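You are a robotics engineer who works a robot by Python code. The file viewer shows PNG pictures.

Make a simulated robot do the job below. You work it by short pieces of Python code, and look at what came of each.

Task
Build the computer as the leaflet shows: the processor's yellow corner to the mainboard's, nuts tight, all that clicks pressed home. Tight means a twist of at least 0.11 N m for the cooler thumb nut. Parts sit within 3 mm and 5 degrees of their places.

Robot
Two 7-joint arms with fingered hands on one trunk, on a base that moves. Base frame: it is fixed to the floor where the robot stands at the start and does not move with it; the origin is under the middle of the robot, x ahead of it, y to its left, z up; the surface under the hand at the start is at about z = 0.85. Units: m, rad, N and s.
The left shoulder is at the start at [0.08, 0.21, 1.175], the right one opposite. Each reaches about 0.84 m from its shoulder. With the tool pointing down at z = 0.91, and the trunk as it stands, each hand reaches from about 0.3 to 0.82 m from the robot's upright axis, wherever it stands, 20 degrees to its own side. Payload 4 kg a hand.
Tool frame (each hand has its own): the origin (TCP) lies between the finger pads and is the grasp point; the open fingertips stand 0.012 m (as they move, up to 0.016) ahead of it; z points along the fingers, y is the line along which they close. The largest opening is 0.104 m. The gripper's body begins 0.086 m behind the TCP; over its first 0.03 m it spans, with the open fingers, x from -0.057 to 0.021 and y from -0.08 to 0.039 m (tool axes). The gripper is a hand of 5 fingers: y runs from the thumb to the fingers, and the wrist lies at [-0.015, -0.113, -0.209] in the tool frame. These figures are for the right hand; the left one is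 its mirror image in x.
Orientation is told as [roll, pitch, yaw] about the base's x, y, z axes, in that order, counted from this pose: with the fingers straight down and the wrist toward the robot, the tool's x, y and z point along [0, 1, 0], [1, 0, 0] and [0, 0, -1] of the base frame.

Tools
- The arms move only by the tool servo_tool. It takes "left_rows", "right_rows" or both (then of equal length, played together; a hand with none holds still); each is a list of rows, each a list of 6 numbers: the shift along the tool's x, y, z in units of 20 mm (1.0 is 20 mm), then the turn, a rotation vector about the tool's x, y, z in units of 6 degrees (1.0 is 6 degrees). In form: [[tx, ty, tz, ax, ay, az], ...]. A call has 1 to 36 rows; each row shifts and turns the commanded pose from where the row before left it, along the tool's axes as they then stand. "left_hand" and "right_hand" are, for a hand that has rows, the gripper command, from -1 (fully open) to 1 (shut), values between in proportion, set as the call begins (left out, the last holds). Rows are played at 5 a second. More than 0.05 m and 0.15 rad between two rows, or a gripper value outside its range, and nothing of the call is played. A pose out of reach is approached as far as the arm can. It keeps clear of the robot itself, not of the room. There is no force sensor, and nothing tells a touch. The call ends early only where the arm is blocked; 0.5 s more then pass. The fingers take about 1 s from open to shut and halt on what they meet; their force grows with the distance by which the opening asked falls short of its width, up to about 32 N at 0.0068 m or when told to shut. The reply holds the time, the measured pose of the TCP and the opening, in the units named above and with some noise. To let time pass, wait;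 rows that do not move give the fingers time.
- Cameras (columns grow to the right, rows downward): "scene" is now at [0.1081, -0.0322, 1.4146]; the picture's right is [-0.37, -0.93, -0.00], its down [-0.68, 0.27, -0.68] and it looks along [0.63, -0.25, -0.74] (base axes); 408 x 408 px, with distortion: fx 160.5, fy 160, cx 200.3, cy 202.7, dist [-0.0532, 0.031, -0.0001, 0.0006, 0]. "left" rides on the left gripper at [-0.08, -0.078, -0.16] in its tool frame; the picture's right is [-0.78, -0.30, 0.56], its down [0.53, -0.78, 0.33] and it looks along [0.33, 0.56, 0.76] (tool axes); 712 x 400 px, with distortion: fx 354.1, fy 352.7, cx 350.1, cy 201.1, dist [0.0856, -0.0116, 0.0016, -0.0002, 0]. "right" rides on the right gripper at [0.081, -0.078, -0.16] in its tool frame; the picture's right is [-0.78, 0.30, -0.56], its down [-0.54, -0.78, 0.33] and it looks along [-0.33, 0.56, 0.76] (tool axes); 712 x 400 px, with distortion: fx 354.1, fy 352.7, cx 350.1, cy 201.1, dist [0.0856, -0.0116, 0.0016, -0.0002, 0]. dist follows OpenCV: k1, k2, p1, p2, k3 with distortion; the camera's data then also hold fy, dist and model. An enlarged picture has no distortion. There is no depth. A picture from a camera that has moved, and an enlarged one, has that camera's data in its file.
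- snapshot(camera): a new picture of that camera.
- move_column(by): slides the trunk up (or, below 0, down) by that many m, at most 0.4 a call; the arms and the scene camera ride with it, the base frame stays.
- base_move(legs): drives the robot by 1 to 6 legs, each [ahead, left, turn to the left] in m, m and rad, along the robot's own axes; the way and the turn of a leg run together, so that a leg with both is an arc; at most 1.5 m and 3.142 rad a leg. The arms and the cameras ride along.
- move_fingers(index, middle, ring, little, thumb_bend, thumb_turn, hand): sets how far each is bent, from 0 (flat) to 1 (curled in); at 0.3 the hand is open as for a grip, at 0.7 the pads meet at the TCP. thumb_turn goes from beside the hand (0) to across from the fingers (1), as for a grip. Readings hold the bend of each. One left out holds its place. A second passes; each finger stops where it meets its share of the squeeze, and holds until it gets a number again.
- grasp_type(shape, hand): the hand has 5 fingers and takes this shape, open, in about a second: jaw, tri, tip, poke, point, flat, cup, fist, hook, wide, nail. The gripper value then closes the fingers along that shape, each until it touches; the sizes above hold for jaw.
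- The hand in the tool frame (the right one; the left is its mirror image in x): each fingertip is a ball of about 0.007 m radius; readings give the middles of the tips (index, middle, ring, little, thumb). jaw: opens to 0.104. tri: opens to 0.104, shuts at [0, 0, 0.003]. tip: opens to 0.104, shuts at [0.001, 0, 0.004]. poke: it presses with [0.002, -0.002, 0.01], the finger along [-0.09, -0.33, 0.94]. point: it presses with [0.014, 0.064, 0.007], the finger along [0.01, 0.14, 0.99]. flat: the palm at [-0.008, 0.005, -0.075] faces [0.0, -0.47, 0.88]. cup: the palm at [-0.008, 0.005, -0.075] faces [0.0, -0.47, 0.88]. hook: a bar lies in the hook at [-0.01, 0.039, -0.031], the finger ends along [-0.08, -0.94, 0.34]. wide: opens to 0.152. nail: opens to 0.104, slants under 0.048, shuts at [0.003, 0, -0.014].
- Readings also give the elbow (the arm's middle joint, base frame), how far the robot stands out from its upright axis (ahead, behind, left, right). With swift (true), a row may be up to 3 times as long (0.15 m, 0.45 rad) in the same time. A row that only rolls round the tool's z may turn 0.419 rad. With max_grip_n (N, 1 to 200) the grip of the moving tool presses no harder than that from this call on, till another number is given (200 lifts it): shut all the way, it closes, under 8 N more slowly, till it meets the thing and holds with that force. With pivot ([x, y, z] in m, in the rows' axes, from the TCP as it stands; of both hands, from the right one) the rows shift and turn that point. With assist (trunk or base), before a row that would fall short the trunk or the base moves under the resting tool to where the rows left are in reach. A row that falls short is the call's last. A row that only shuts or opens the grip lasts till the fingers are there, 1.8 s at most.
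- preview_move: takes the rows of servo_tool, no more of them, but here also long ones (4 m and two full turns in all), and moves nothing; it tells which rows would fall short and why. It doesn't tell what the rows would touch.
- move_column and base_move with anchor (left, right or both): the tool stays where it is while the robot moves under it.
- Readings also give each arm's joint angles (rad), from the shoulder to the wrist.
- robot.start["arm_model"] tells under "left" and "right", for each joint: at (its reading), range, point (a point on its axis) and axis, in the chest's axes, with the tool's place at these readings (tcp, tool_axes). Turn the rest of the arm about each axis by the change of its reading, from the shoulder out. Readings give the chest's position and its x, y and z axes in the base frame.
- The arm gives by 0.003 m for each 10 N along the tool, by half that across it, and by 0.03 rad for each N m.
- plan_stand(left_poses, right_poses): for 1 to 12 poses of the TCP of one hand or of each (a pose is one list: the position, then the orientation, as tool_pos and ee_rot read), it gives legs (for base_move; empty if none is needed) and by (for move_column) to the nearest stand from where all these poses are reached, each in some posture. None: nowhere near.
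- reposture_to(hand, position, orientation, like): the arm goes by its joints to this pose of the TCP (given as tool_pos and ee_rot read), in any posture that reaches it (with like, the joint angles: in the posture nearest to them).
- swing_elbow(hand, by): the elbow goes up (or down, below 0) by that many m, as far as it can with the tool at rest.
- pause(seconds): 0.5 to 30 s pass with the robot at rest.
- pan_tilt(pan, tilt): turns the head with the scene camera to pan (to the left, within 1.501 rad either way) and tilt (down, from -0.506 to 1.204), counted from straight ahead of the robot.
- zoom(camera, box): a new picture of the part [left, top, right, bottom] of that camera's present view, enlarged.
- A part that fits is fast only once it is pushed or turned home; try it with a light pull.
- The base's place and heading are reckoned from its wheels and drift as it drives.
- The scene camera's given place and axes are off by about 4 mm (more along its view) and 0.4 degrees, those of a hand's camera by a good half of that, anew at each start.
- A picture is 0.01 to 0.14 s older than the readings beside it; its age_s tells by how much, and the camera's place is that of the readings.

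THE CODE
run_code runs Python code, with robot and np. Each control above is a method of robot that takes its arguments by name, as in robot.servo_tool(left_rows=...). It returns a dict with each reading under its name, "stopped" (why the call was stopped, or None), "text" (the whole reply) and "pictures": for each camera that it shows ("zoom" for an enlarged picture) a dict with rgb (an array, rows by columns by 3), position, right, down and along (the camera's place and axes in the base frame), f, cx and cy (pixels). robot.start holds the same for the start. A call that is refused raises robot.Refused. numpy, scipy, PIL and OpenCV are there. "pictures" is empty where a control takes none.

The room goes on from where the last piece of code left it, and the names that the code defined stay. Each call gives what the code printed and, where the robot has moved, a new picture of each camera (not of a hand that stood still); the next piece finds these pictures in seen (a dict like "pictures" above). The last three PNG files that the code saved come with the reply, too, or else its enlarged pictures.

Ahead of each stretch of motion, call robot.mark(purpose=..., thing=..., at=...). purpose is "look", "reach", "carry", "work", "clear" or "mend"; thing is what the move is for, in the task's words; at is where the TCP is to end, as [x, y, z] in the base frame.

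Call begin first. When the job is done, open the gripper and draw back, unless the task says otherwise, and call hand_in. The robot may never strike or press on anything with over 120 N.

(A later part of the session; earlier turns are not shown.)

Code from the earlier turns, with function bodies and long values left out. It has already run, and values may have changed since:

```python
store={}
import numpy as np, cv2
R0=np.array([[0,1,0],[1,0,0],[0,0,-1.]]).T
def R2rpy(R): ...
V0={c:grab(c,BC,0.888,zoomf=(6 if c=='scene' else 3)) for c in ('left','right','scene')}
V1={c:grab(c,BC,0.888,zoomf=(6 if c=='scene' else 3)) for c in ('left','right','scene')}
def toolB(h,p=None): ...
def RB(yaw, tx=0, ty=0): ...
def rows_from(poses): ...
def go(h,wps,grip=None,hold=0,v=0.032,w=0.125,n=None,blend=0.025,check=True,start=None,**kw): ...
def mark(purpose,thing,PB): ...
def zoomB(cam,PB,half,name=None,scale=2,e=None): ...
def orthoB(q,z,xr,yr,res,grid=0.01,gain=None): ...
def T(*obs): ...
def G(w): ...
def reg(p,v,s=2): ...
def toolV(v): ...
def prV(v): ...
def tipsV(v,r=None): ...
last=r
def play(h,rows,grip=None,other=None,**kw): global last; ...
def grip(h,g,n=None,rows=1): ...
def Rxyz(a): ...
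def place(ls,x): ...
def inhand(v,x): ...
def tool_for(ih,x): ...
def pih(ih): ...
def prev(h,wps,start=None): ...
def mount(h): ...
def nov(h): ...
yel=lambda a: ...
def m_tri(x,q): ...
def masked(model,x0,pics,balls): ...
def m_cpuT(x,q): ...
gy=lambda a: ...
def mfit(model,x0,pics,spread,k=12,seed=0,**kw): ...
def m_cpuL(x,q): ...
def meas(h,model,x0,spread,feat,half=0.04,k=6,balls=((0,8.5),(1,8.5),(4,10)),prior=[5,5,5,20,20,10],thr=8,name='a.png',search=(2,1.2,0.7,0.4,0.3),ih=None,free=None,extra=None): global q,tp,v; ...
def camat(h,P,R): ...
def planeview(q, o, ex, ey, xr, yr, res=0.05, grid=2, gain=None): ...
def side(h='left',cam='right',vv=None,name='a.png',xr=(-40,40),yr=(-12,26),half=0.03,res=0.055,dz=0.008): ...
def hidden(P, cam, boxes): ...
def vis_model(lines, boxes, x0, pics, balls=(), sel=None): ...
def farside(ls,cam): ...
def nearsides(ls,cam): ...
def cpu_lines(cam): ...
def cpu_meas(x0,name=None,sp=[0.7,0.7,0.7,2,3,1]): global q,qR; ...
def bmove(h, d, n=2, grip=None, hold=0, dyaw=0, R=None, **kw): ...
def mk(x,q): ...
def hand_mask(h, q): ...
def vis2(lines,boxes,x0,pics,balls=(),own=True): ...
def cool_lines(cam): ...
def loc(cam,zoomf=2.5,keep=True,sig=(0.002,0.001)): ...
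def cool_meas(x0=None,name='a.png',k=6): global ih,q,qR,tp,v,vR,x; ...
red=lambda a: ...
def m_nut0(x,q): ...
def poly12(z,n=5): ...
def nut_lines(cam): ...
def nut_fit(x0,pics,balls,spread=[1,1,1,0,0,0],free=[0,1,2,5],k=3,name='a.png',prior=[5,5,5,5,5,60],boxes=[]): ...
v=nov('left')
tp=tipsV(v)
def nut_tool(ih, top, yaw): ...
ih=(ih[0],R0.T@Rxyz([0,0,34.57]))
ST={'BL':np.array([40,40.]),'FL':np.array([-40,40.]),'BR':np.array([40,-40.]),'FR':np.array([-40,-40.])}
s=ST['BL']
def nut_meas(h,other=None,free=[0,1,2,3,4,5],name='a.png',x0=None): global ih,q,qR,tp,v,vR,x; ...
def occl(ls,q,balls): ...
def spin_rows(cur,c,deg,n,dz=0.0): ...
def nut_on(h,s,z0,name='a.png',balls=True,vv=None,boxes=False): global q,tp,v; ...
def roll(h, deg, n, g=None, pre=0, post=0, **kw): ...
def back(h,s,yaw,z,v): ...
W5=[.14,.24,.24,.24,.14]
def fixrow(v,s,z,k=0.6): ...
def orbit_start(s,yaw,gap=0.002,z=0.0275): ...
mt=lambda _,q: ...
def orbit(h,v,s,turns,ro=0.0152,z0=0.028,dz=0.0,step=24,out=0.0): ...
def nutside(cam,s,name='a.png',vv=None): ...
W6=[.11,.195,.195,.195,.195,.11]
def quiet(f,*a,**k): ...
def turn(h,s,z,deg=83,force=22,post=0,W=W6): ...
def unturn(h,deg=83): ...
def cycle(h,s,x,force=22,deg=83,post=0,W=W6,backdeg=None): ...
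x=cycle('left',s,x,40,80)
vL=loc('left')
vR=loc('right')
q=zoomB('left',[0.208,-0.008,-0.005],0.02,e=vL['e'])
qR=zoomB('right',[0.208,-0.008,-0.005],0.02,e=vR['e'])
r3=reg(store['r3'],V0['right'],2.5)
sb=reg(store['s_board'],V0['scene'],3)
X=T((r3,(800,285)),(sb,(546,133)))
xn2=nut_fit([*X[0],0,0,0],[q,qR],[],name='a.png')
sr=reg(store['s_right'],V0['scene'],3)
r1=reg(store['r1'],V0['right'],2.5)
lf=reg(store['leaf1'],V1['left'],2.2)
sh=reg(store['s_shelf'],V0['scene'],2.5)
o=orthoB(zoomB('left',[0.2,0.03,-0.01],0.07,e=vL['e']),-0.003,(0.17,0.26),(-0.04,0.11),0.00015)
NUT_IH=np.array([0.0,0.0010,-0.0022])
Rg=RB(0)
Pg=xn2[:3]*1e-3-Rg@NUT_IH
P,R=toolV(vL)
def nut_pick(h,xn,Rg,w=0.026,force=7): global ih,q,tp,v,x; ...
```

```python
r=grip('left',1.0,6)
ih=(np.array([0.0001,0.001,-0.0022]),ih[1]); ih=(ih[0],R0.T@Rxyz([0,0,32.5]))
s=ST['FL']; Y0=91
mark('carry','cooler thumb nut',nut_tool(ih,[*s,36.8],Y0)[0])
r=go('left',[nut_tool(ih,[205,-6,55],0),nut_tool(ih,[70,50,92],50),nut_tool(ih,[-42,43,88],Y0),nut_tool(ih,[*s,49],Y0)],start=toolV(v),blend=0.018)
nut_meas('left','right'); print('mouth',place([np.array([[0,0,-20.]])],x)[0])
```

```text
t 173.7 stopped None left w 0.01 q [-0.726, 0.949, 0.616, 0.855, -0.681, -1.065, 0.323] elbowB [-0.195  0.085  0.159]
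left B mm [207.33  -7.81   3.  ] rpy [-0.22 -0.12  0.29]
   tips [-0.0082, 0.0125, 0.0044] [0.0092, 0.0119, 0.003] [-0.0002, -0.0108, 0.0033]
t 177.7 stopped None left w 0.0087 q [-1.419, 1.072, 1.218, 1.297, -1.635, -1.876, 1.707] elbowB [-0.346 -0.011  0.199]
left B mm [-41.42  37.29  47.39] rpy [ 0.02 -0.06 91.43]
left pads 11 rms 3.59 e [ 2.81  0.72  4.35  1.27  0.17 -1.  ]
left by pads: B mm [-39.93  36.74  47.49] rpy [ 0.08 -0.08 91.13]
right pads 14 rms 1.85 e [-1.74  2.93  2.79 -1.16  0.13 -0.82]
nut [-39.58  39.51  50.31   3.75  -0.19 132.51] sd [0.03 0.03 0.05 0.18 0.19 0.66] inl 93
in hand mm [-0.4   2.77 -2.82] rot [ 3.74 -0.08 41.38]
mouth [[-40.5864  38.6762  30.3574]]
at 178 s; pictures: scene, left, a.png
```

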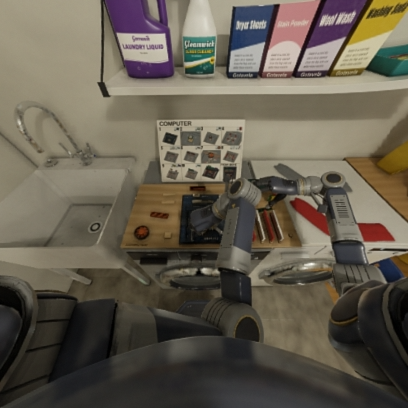

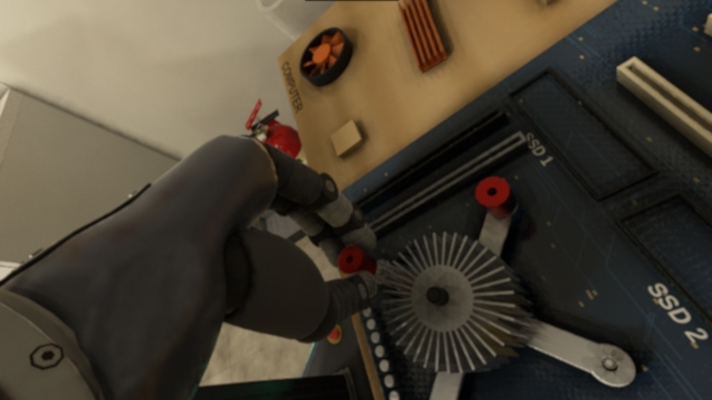

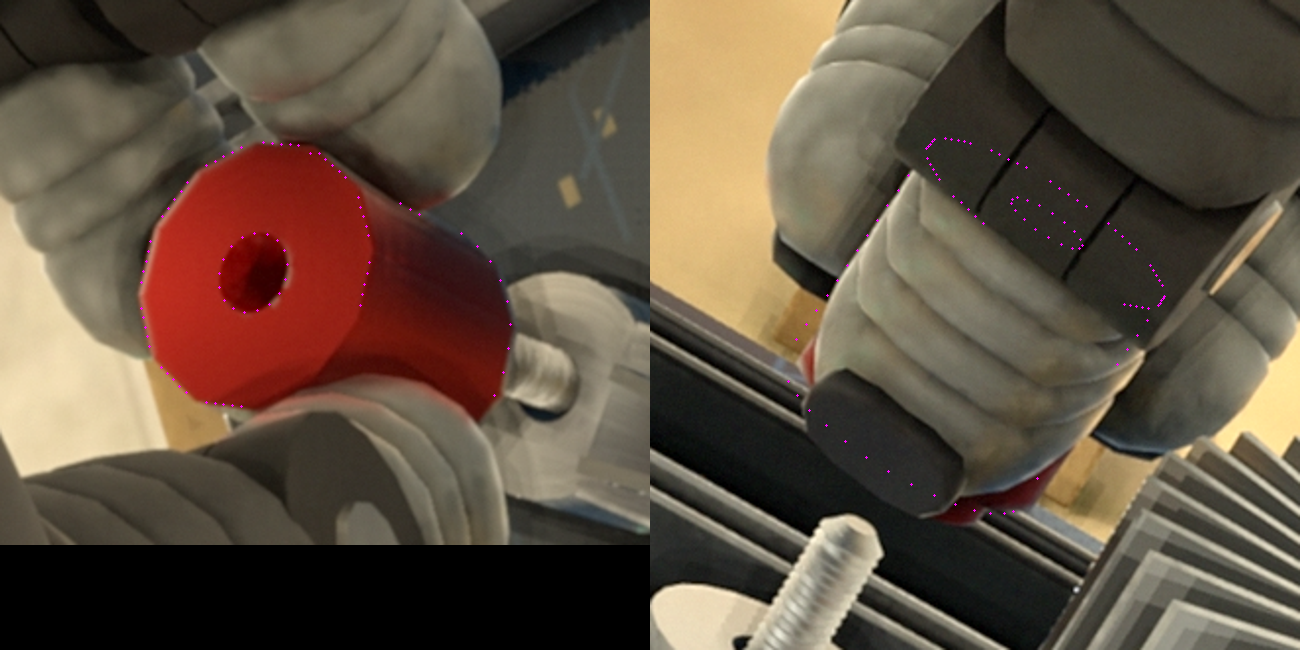

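```python
ih=(np.array([0.0,0.002,-0.0022]),ih[1])
nut_meas('left'); print('mouth',place([np.array([[0,0,-20.]])],x)[0])
```

```text
left pads 11 rms 3.71 e [ 2.7   0.77  4.41  1.26  0.14 -1.  ]
left by pads: B mm [-39.93  36.75  47.5 ] rpy [ 0.08 -0.07 91.13]
nut [-39.29  39.24  50.87   4.54   0.25 131.96] sd [0.13 0.13 0.24 0.21 0.19 0.78] inl 86
in hand mm [-0.69  2.49 -3.37] rot [ 4.53  0.36 40.83]
mouth [[-40.4057  38.1178  30.9341]]
at 178 s; pictures: a.png
```

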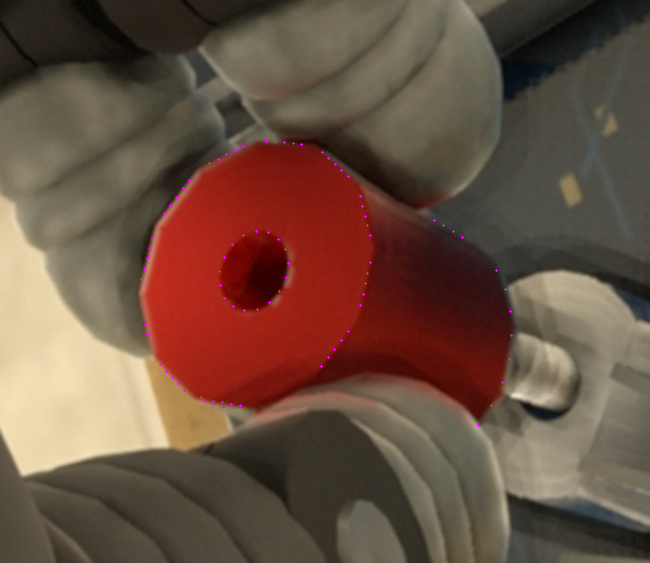

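```python
_nl=nut_lines
def nut_lines(cam): return [l*1.0055 for l in _nl(cam/1.0055)]
x=nut_fit(x,[q],[(tp[0],6.5),(tp[1],6.5),(tp[4],8)],spread=[.5,.5,.5,1,1,0],free=[0,1,2,3,4,5],name=None); ih=inhand(v,x); pih(ih)
mark('work','cooler thumb nut',nut_tool(ih,[*s,34.4],Y0)[0])
r=go('left',[nut_tool(ih,[*s,46.3],Y0)],start=toolV(v),n=3,check=False)
nut_meas('left'); print('mouth',place([np.array([[0,0,-20.]])],x)[0])
```

```text
nut [-39.72  39.67  50.06   4.63   0.33 132.28] sd [0.11 0.11 0.2  0.24 0.16 0.78] inl 86
in hand mm [-0.26  2.92 -2.55] rot [ 4.62  0.44 41.15]
t 178.6 stopped None left w 0.0087 q [-1.468, 1.072, 1.264, 1.288, -1.709, -1.826, 1.775] elbowB [-0.359 -0.015  0.198]
left B mm [-42.18  38.88  43.22] rpy [-3.23 -3.41 91.47]
left pads 8 rms 0.45 e [ 0.5   2.05  7.58  0.98 -0.54 -1.17]
left by pads: B mm [-40.61  38.4   43.74] rpy [-3.06 -3.25 91.07]
nut [-40.54  41.16  46.52   0.33   0.11 131.84] sd [0.1  0.12 0.2  0.19 0.14 0.7 ] inl 90
in hand mm [-0.27  2.91 -2.6 ] rot [ 4.77  0.56 40.88]
mouth [[-40.597   41.0514  26.5154]]
at 179 s; pictures: scene, left, a.png
```

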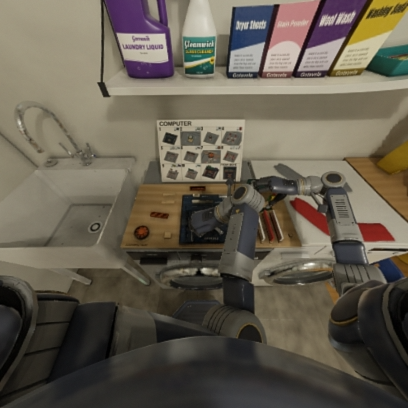

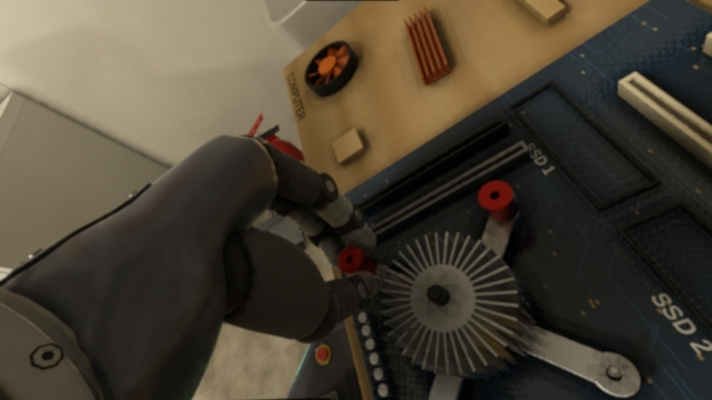

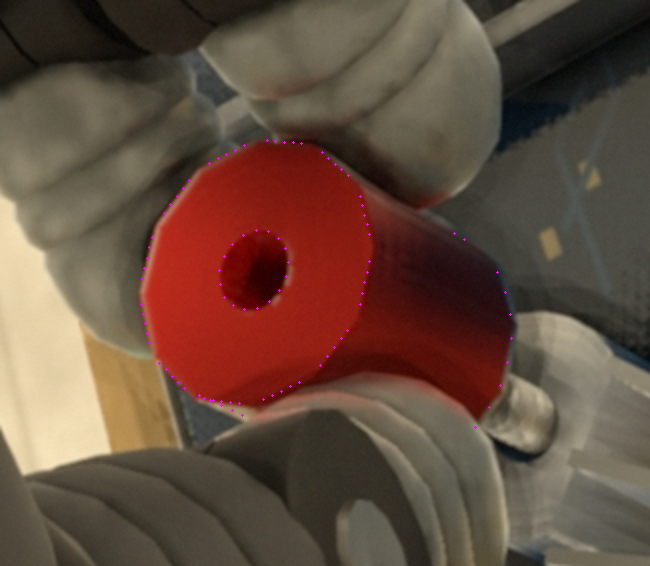

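```python
def nut_down(h,s,k=0.8,ztop=35.8):
    m=place([np.array([[0,0,-20.]])],x)[0][0]; d=(s-m[:2])*k; R=toolV(v)[1]; dz=ztop-x[2]
    steps=[[d[0],d[1],-0.2],[0,0,-1.0],[0,0,(dz+1.2)*0.3],[0,0,(dz+1.2)*0.4],[0,0,(dz+1.2)*0.3]]
    play(h,[list(np.r_[np.array(d)@R/20,0,0,0]) for d in steps])
    nut_meas(h); print('mouth',place([np.array([[0,0,-20.]])],x)[0])
nut_down('left',s)
```

```text
t 180.1 stopped None left w 0.0087 q [-1.463, 1.054, 1.272, 1.269, -1.691, -1.815, 1.796] elbowB [-0.356 -0.014  0.193]
left B mm [-41.7   38.3   32.67] rpy [-3.26 -3.41 91.42]
left pads 9 rms 3.53 e [ 2.39  2.27  4.85  0.74 -0.09 -0.31]
left by pads: B mm [-40.54  38.34  32.53] rpy [-3.23 -3.37 91.09]
nut [-39.77  39.96  37.21   1.27   0.27 134.39] sd [0.16 0.18 0.32 0.23 0.22 0.95] inl 87
in hand mm [-1.06  1.88 -4.53] rot [ 5.93  0.51 43.43]
mouth [[-40.022   39.5836  17.214 ]]
at 180 s; pictures: scene, left, a.png
```

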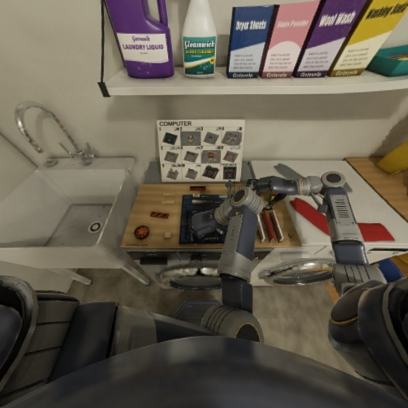

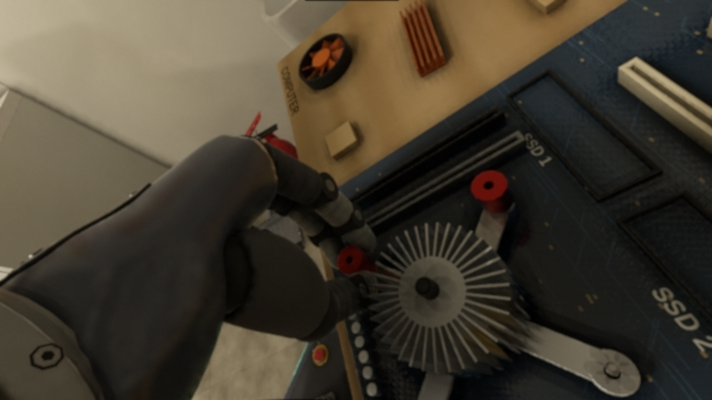

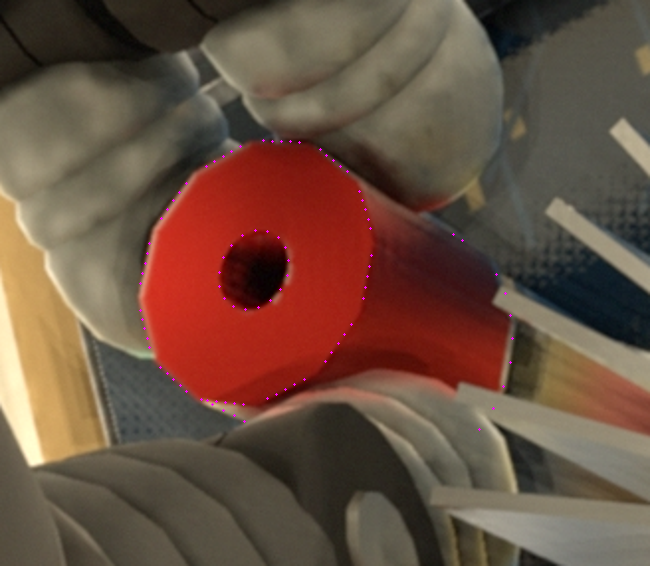

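```python
import inspect
print(s, x); v=loc('left'); prV(v)
mark('work','cooler thumb nut',[s[0]*1e-3,s[1]*1e-3,0.0325])
r=play('left',spin_rows(toolV(v),s,-79,10,-0.2),1.0,max_grip_n=10)
v=loc('left'); prV(v)
x=nut_on('left',s,37.0,vv=v)
_=nutside('right',s,'b.png')
```

```text
[-40.  40.] [-39.7721  39.9606  37.2088   1.2672   0.2709 134.3938]
left pads 8 rms 0.63 e [ 2.53  0.68  4.18  1.11  0.05 -0.56]
left by pads: B mm [-40.46  38.08  32.62] rpy [-3.18 -3.43 91.15]
t 182.5 stopped None left w 0.0059 q [-1.854, 0.515, 1.292, 1.955, -0.862, -1.396, 0.508] elbowB [-0.419  0.116  0.084]
left B mm [-42.52  40.78  32.03] rpy [-3.16 -3.38 11.96]
left pads 30 rms 0.90 e [-6.06 -6.46 -7.17  1.51 -2.81 -0.22]
left by pads: B mm [-41.4   39.59  32.73] rpy [-3.03 -3.41 12.6 ]
nut [-40.    40.    36.59   0.     0.     2.6 ] sd [0.02 0.61] inl 76
  z 36.59 phase 2.6 | tool yaw 12.6 z 32.73 rel phase 20.0 | free xyz [-39.98  39.97  36.59]
right pads 18 rms 2.25 e [-1.65  3.46  2.46 -0.89 -0.13 -1.17]
at 182 s; pictures: scene, left, a.png, b.png
```

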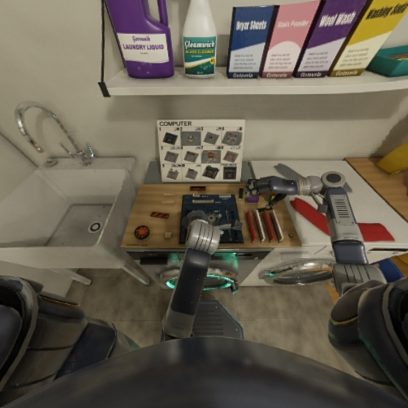

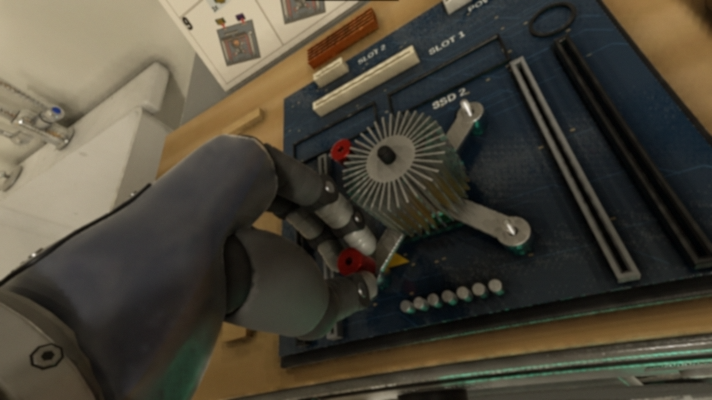

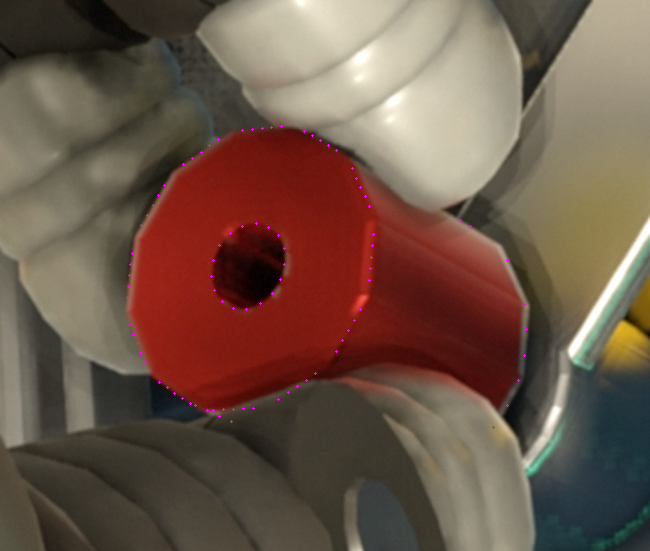

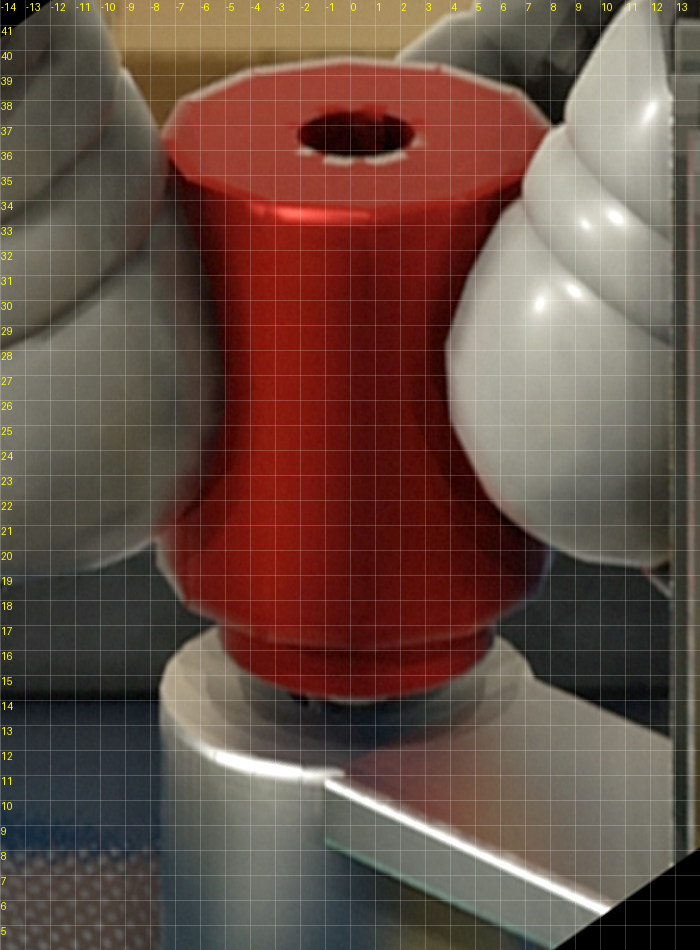

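```python
print(W5,W6)
P,R=toolV(v)
Rn=RB(np.degrees(R2rpy(R)[2])+20); Pn=np.array([*s,33.5])*1e-3-Rn@np.array([0,0.001,0])
rows=[[0.0]*6]+rows_from([(P,R),(Pn,Rn)])
print(rows)
mid=RB(np.degrees(R2rpy(R)[2])+6); Pm=np.array([*s,33.5])*1e-3-mid@np.array([0,0.001,0])
rows=[[0.0]*6]+rows_from([(P,R),(Pm,mid)])+[[0,0,0,0,0,float(-74*k/6)] for k in W5]
play('left',rows,G(0.0185))
x=nut_on('left',s,36.5); prV(v)
```

```text
[0.14, 0.24, 0.24, 0.24, 0.14] [0.11, 0.195, 0.195, 0.195, 0.195, 0.11]
[[0.0, 0.0, 0.0, 0.0, 0.0, 0.0], [-0.014482612694942538, 0.02824367856614396, -0.03596813775412878, 0.47465304899851296, 0.5997355814336404, -3.346624448369303]]
t 184.9 stopped None left w 0.0181 q [-1.431, 1.079, 1.286, 1.295, -1.656, -1.829, 1.738] elbowB [-0.348 -0.015  0.202]
left B mm [-40.81  41.33  33.45] rpy [-0.09  0.   92.47]
left pads 9 rms 4.99 e [ 5.09  2.83  9.56  0.15  1.72 -1.36]
nut [-40.    40.    36.53   0.     0.     2.99] sd [0.02 0.6 ] inl 91
  z 36.53 phase 3.0 | tool yaw 91.8 z 33.90 rel phase 1.1 | free xyz [-39.99  40.02  36.52]
left by pads: B mm [-40.47  39.99  33.9 ] rpy [ 0.    0.05 91.84]
at 185 s; pictures: scene, left, a.png
```

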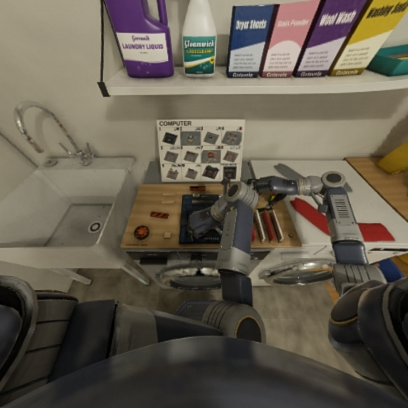

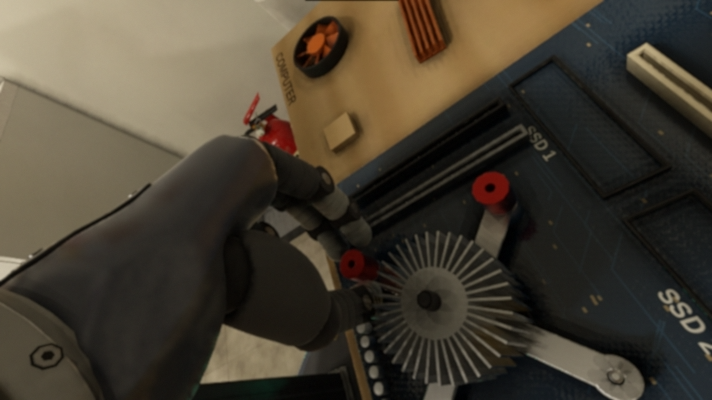

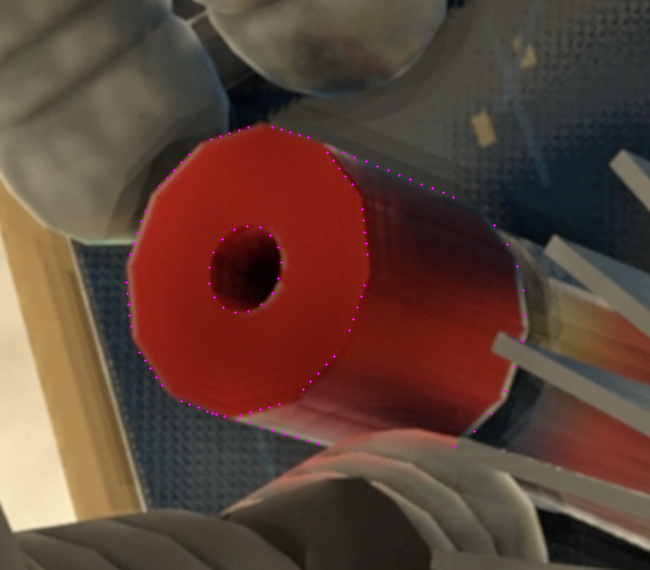

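```python
mark('work','cooler thumb nut',[s[0]*1e-3,s[1]*1e-3,0.0315])
for i in range(5):
    x=cycle('left',s,x,22,80)
```

```text
t 189.8 w 5.6 end [-41.8  41.3  31.9] yaw 12.2 | back [-40.6  40.5  33.5] yaw 92.0 | nut z 36.41 phase 8.9 dph 6.0
t 194.2 w 7.4 end [-41.5  38.6  31.9] yaw 12.1 | back [-39.9  39.1  31.6] yaw 92.1 | nut z 34.66 phase 27.1 dph -11.8
t 199.2 w 6.9 end [-41.6  40.3  33.1] yaw 12.0 | back [-39.3  38.8  32.8] yaw 92.1 | nut z 36.33 phase 18.5 dph -8.6
t 204.1 w 7.2 end [-42.5  39.9  32.3] yaw 11.8 | back [-40.5  38.7  33.3] yaw 91.9 | nut z 35.97 phase 23.8 dph 5.3
t 208.6 w 7.3 end [-43.   40.5  31.9] yaw 12.1 | back [-40.   39.5  34.4] yaw 92.1 | nut z 36.01 phase 3.0 dph 9.1
at 209 s; pictures: scene, a.png
```

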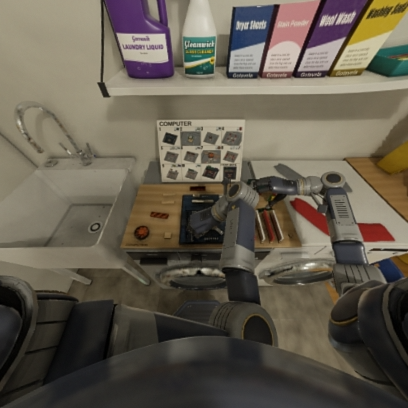

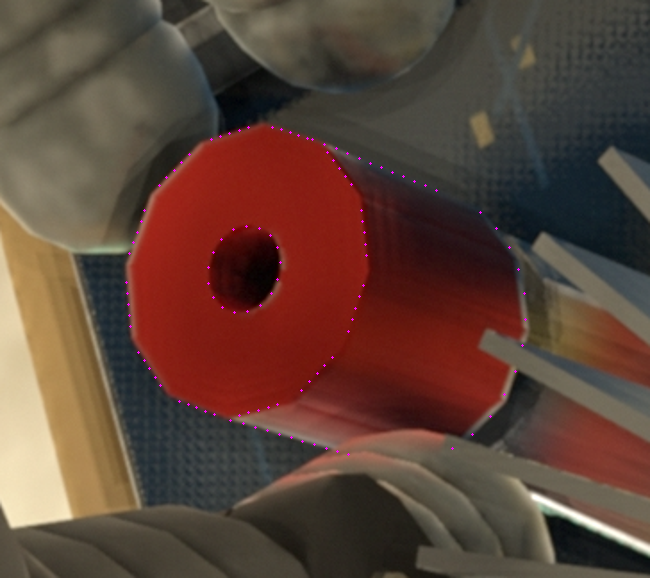

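```python
vS=loc('right',keep=False)
def side_z(cam,vS,s,z0,h,name='b.png'):
    qq=zoomB(cam,np.array([*s,z0-8])*1e-3,0.016,e=None)
    qq=reg(qq,vS) if False else qq
    return qq
def nut_side(vS,s,z0,tp,name='b.png'):
    cam=vS['cam']; vv=loc(cam,keep=False); qq=zoomB(cam,np.array([*s,z0-8])*1e-3,0.018,e=vv['e'])
    return nut_fit([*s,z0,0,0,0],[qq],[(tp[0],7),(tp[1],7),(tp[4],9)],spread=[0,0,0.5,0,0,0],free=[2,5],k=2,name=name)
xs=nut_side(vS,s,35.9,tp)
def cyc2(h,s,x,other,force=22,deg=80):
    x2=quiet(cycle,h,s,x,force,deg)
    xs=quiet(nut_side,{'cam':other},s,x[2]-0.1,tp)
    print('t %.1f own z %.2f ph %.1f | side z %.2f ph %.1f dph %.1f | tool'%(last['t'],x2[2],x2[5]%30,xs[2],xs[5]%30,(xs[5]-x[5]+15)%30-15),np.round(toolV(v)[0]*1e3,1),'yaw %.1f'%np.degrees(R2rpy(toolV(v)[1])[2]),'n',v['n'])
    return xs
x=xs
for i in range(4): x=cyc2('left',s,x,'right')
```

```text
right pads 12 rms 1.89 e [-1.34  2.49  2.86 -0.49  0.43 -0.84]
right pads 12 rms 1.92 e [-1.36  2.55  2.83 -0.52  0.42 -0.82]
nut [-40.    40.    34.29   0.     0.    -7.3 ] sd [0.03 1.12] inl 19
t 213.2 own z 35.56 ph 1.7 | side z 35.13 ph 14.0 dph -8.7 | tool [-39.8  39.4  31.5] yaw 92.2 n 7
t 217.6 own z 37.88 ph 17.8 | side z 35.17 ph 10.8 dph -3.2 | tool [-41.3  39.8  32.3] yaw 92.5 n 3
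t 221.9 own z 35.28 ph 7.5 | side z 35.07 ph 8.5 dph -2.3 | tool [-39.   38.6  31.4] yaw 91.9 n 7
t 226.3 own z 35.10 ph 20.4 | side z 35.91 ph 17.6 dph 9.1 | tool [-39.4  38.4  32.4] yaw 92.1 n 10
at 226 s; pictures: scene, a.png, b.png
```

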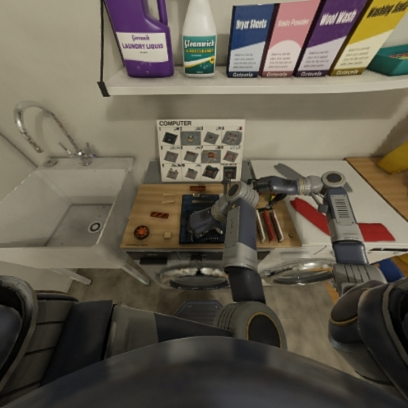

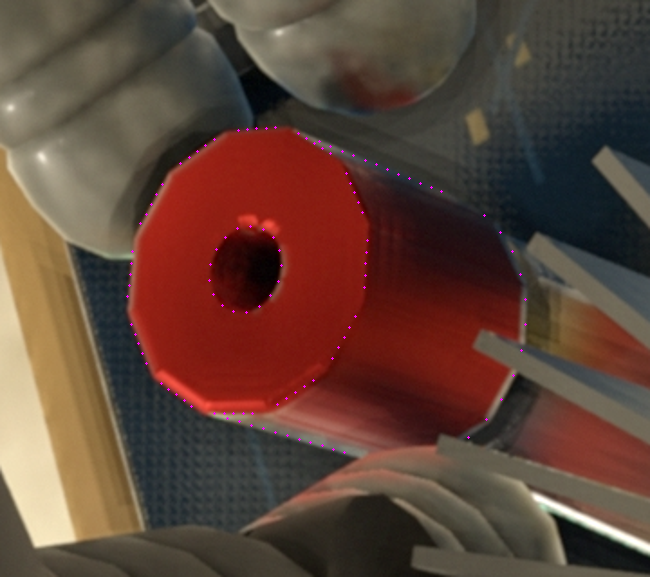

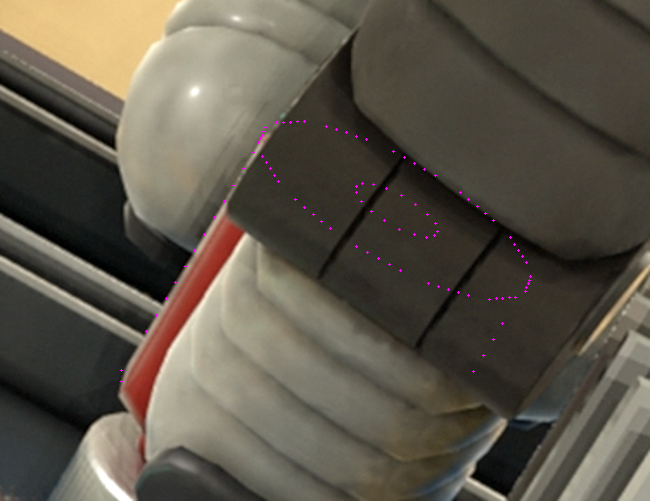

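```python
def endmeas(h,s,z0,other=None,name='a.png'):
    vv=loc(h); tpp=tipsV(vv); qq=zoomB(h,np.array([*s,z0-8])*1e-3,0.02,e=vv['e']); pics=[qq]
    bl=[(tpp[0],6.5),(tpp[1],6.5),(tpp[4],8)]
    xx=nut_fit([*s,z0,0,0,0],pics,bl,spread=[0,0,0.5,0,0,0],free=[2,5],k=3,name=name)
    return xx,vv
def cyc3(h,s,x,force=22,deg=80,back=True,post=0):
    global v
    r1=turn(h,s,x[2]-3.0,deg,force,post)
    xe,ve=quiet(endmeas,h,s,x[2]-0.1,name='b.png'); P1,R1=toolV(ve)
    print('t %.1f w %.1f end'%(r1['t'],r1[h+'_gripper_width']*1e3),np.round(P1*1e3,1),'yaw %.1f n %d'%(np.degrees(R2rpy(R1)[2]),ve['n']),'| nut z %.2f ph %.1f dph %.1f'%(xe[2],xe[5]%30,(xe[5]-x[5]+15)%30-15))
    if back:
        unturn(h,deg); v=quiet(loc,h)
        if v['n']<10: v['e']=v['e']*0+EB if 'EB' in globals() else v['e']
        P,R=toolV(v); print('    back',np.round(P*1e3,1),'yaw %.1f n %d'%(np.degrees(R2rpy(R)[2]),v['n']))
    return xe
x=np.array([*s,35.3,0,0,20.4])
for i in range(4): x=cyc3('left',s,x)
```

```text
t 228.3 w 7.8 end [-41.4  38.8  31.6] yaw 12.1 n 27 | nut z 35.15 ph 0.7 dph 10.3
    back [-39.4  39.7  32. ] yaw 91.9 n 8
t 232.6 w 7.3 end [-41.8  39.7  31.8] yaw 12.3 n 27 | nut z 35.05 ph 0.3 dph -0.4
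    back [-40.1  38.4  32.2] yaw 92.1 n 8
t 237.6 w 6.0 end [-41.5  39.1  32. ] yaw 12.2 n 28 | nut z 34.90 ph 10.3 dph 10.0
    back [-41.   38.9  31.4] yaw 92.1 n 8
t 241.9 w 6.6 end [-41.5  38.6  31.5] yaw 12.0 n 27 | nut z 34.72 ph 11.2 dph 1.0
    back [-39.7  39.5  32.5] yaw 92.1 n 8
at 244 s; pictures: scene, b.png
```

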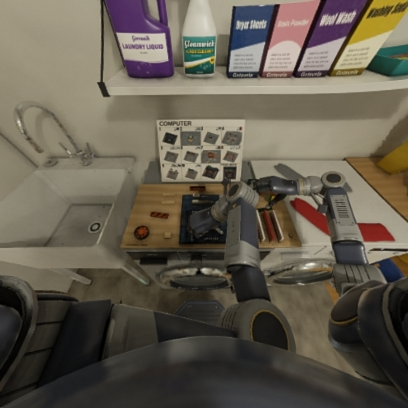

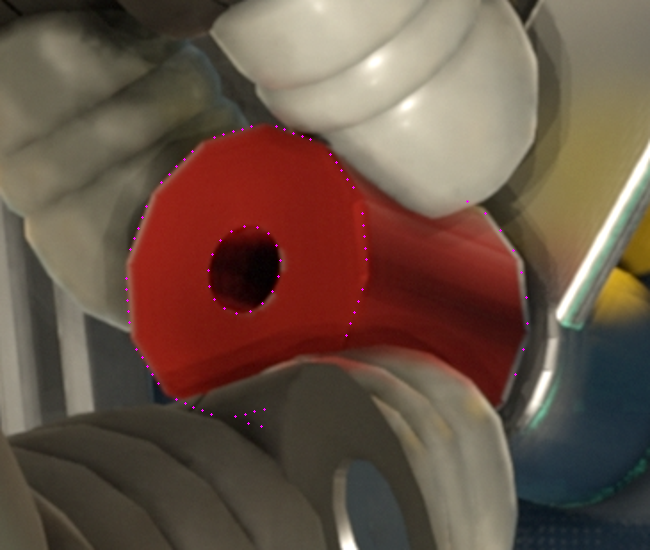

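```python
x=cyc3('left',s,x,40)
x=cyc3('left',s,x,40,back=False)
_=nutside('right',s,'a.png')
```

```text
t 246.3 w 2.1 end [-42.3  41.2  30. ] yaw 11.8 n 24 | nut z 34.69 ph 4.2 dph -7.0
    back [-39.8  38.5  30.6] yaw 92.1 n 6
t 250.8 w 1.5 end [-37.3  42.6  30.9] yaw 11.7 n 26 | nut z 34.63 ph 1.4 dph -2.8
right pads 14 rms 1.83 e [-5.03  5.73  2.69 -0.88 -0.88 -1.38]
at 251 s; pictures: scene, left, b.png, a.png
```

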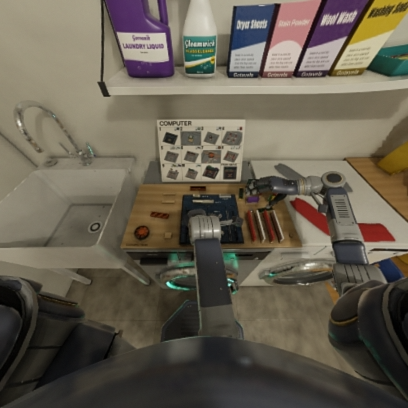

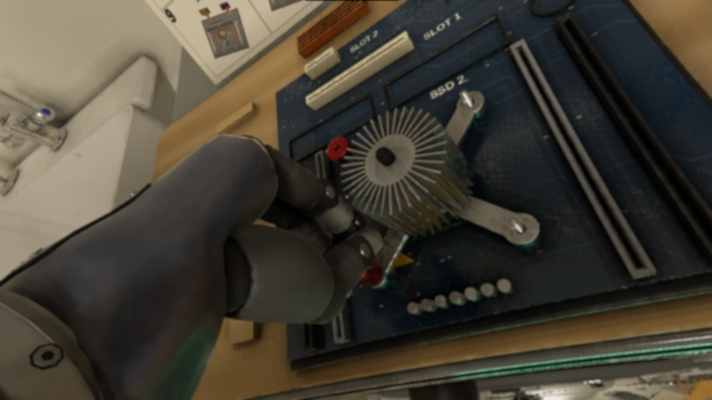

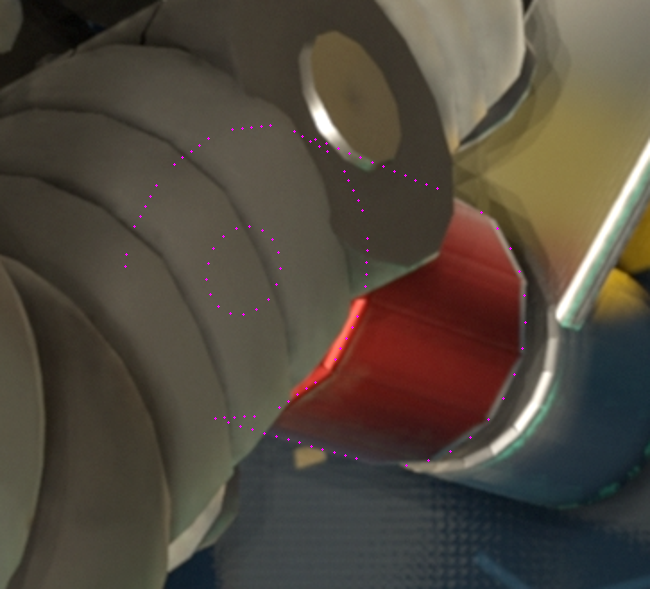

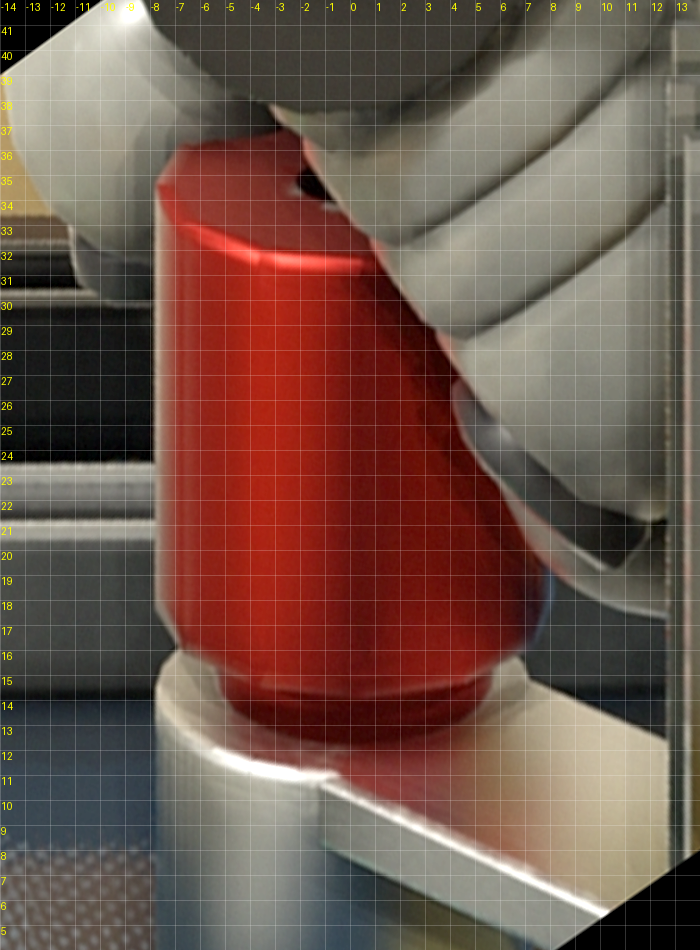

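```python
play('left',[[0.0]*6,[0.0]*6,[0,0,-0.08,0,0,0]]+[[0,0,0,0,0,float(-80*k/6)] for k in W5],G(0.0195))
v=loc('left'); prV(v); tp=tipsV(v); q=zoomB('left',np.array([*s,27])*1e-3,0.02,e=v['e'])
xf=nut_fit([*s,34.6,0,0,0],[q],[(tp[0],6.5),(tp[1],6.5),(tp[4],8)],free=[0,1,2,5]); ih=inhand(v,xf); pih(ih); print(NUT_IH)
print(np.round(np.array(last['left fingertips'])*1e3,1) if 'left fingertips' in last else last.keys())
```

```text
t 253.7 stopped None left w 0.0187 q [-1.454, 1.283, 1.567, 1.281, -1.918, -1.639, 1.782] elbowB [-0.351 -0.041  0.264]
left B mm [-41.72  38.73  34.64] rpy [ 0.56  0.1  92.4 ]
left pads 9 rms 4.43 e [ 7.84  1.4   5.32  1.76  0.05 -0.39]
left by pads: B mm [-39.49  39.34  34.15] rpy [ 0.54 -0.1  91.88]
nut [-39.92  39.94  34.54   0.     0.    18.29] sd [0.08 0.07 0.15 0.55] inl 93
in hand mm [ 0.42  0.62 -0.39] rot [ -0.25  -0.49 -73.6 ]
[ 0.      0.001  -0.0022]
dict_keys(['stopped', 'text', 't', 'left_tool_pos', 'left_ee_rot', 'left_gripper_width', 'left_shape', 'left_bend', 'left_fingertips', 'left_joint angles', 'left_elbow', 'right_tool_pos', 'right_ee_rot', 'right_gripper_width', 'right_shape', 'right_bend', 'right_fingertips', 'right_joint angles', 'right_elbow', "left joints allow a turn about the tool's z of", 'trunk travel left (down, up)', 'robot x, y, heading', 'stands out', 'chest position', 'chest axes', 'head pan, tilt', 'pictures'])
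at 254 s; pictures: scene, left, a.png
```

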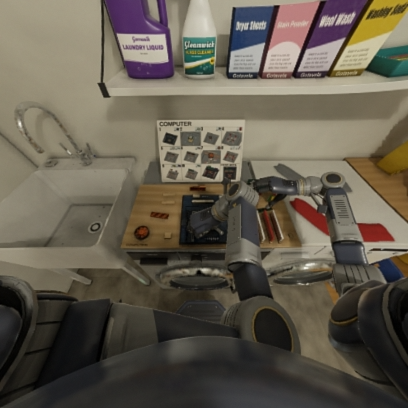

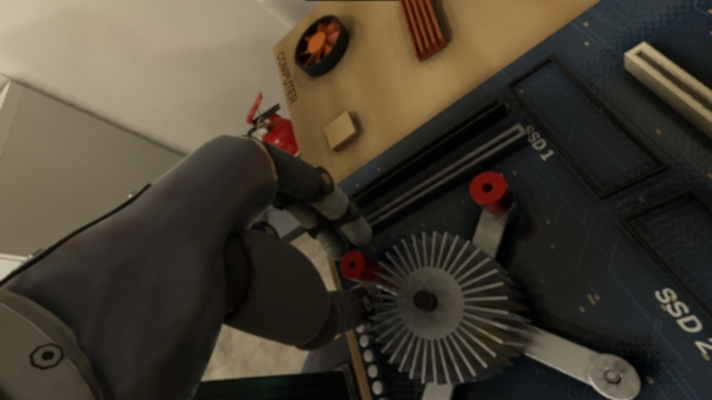

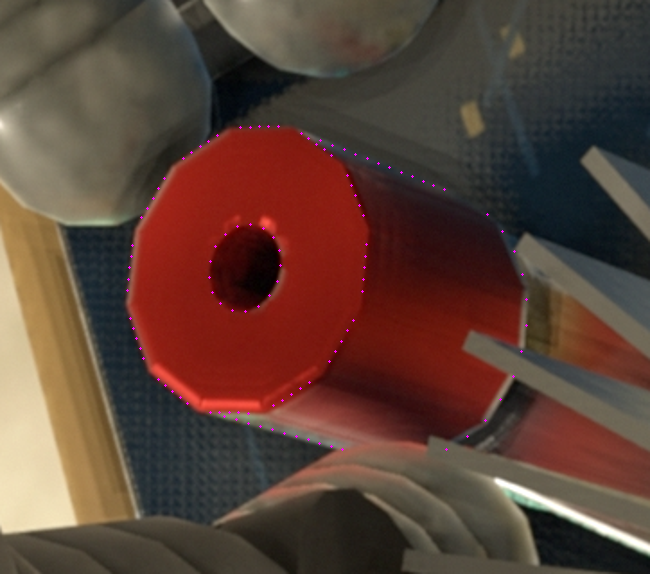

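```python
def firm(h,s,xf,force=28,deg=50,dz=None):
    global v,tp,q,ih
    ih=inhand(v,xf); d=ih[0]-np.array([0,0.001,-0.0026]); d[:2]*=0.7
    fr=[float(a) for a in np.r_[d/0.02,0,0,0]] if np.linalg.norm(d)>0.0005 else [0.0]*6
    r=quiet(play,h,[fr,[0.0]*6]+[[0,0,0,0,0,float(deg*k/6)] for k in W6]+[[0.0]*6],1.0,max_grip_n=force)
    xe,ve=quiet(endmeas,h,s,xf[2],name='b.png'); P1,R1=toolV(ve)
    print('t %.1f w %.1f end'%(r['t'],r[h+'_gripper_width']*1e3),np.round(P1*1e3,1),'yaw %.1f n %d'%(np.degrees(R2rpy(R1)[2]),ve['n']),'| nut z %.2f ph %.1f dph %.1f'%(xe[2],xe[5]%30,(xe[5]-xf[5]+15)%30-15))
    return xe
xe=firm('left',s,xf)
_=nutside('right',s,'a.png')
```

```text
t 256.0 w 5.5 end [-42.6  40.7  31.7] yaw 42.0 n 23 | nut z 34.55 ph 22.6 dph 4.3
right pads 16 rms 1.93 e [-3.47  5.97  1.85 -1.48 -0.97 -0.58]
at 256 s; pictures: scene, left, b.png, a.png
```

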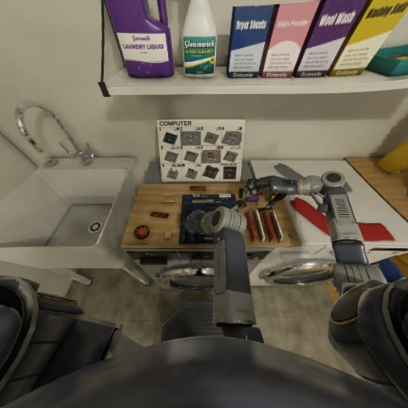

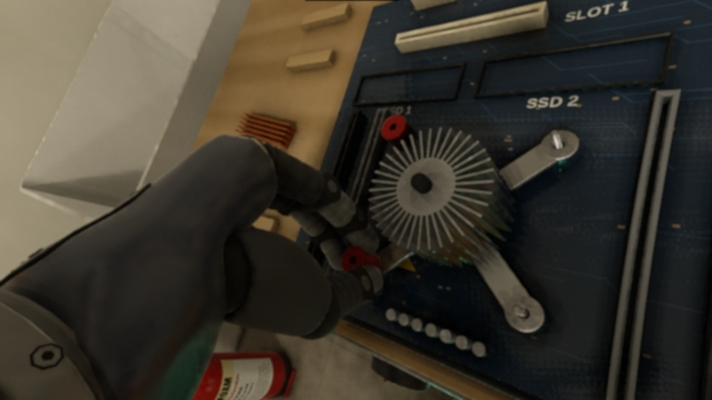

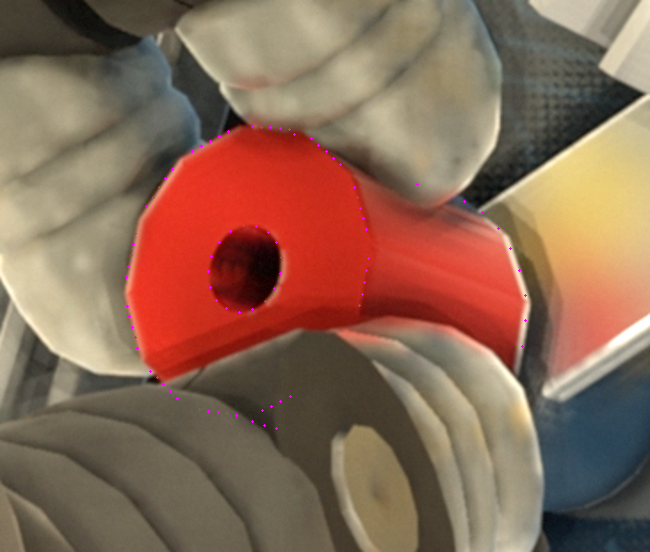

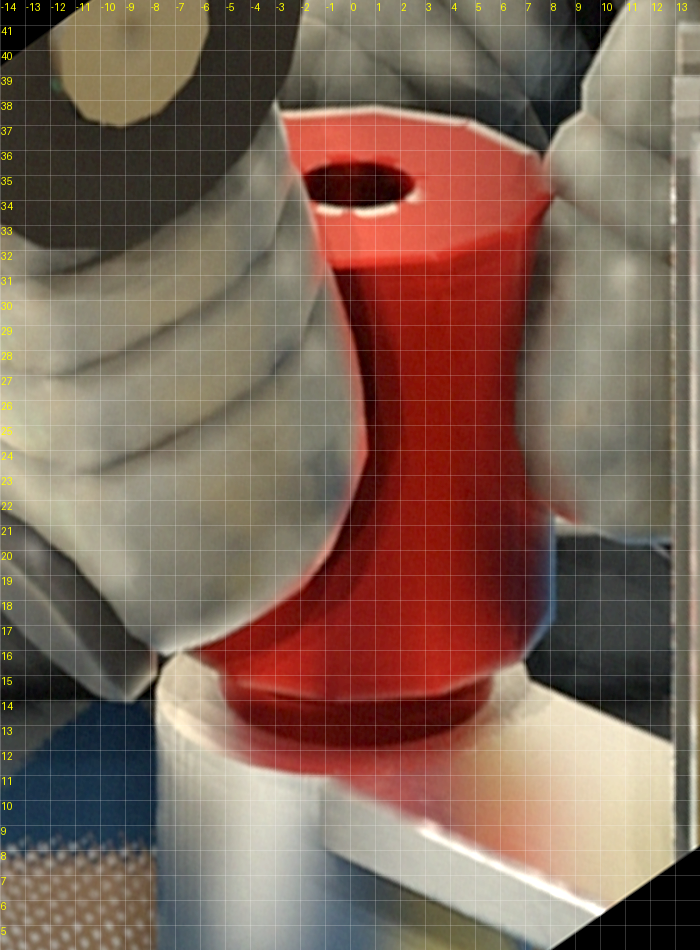

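```python
def more(h,s,xe,deg=14,force=28,n=2):
    r=quiet(play,h,[[0,0,0,0,0,float(deg/6/n)]]*n,1.0,max_grip_n=force)
    x2,ve=quiet(endmeas,h,s,xe[2],name='b.png'); P1,R1=toolV(ve)
    print('t %.1f w %.1f end'%(r['t'],r[h+'_gripper_width']*1e3),np.round(P1*1e3,1),'yaw %.1f n %d'%(np.degrees(R2rpy(R1)[2]),ve['n']),'| nut z %.2f ph %.1f dph %.1f'%(x2[2],x2[5]%30,(x2[5]-xe[5]+15)%30-15))
    return x2
xe=more('left',s,xe)
_=nutside('right',s,'a.png')
```

```text
t 256.8 w 4.9 end [-42.6  41.5  31.7] yaw 28.9 n 25 | nut z 34.47 ph 11.0 dph -11.6
right pads 15 rms 1.77 e [-3.46  5.74  1.46 -1.54 -1.24 -0.45]
at 257 s; pictures: scene, left, b.png, a.png
```

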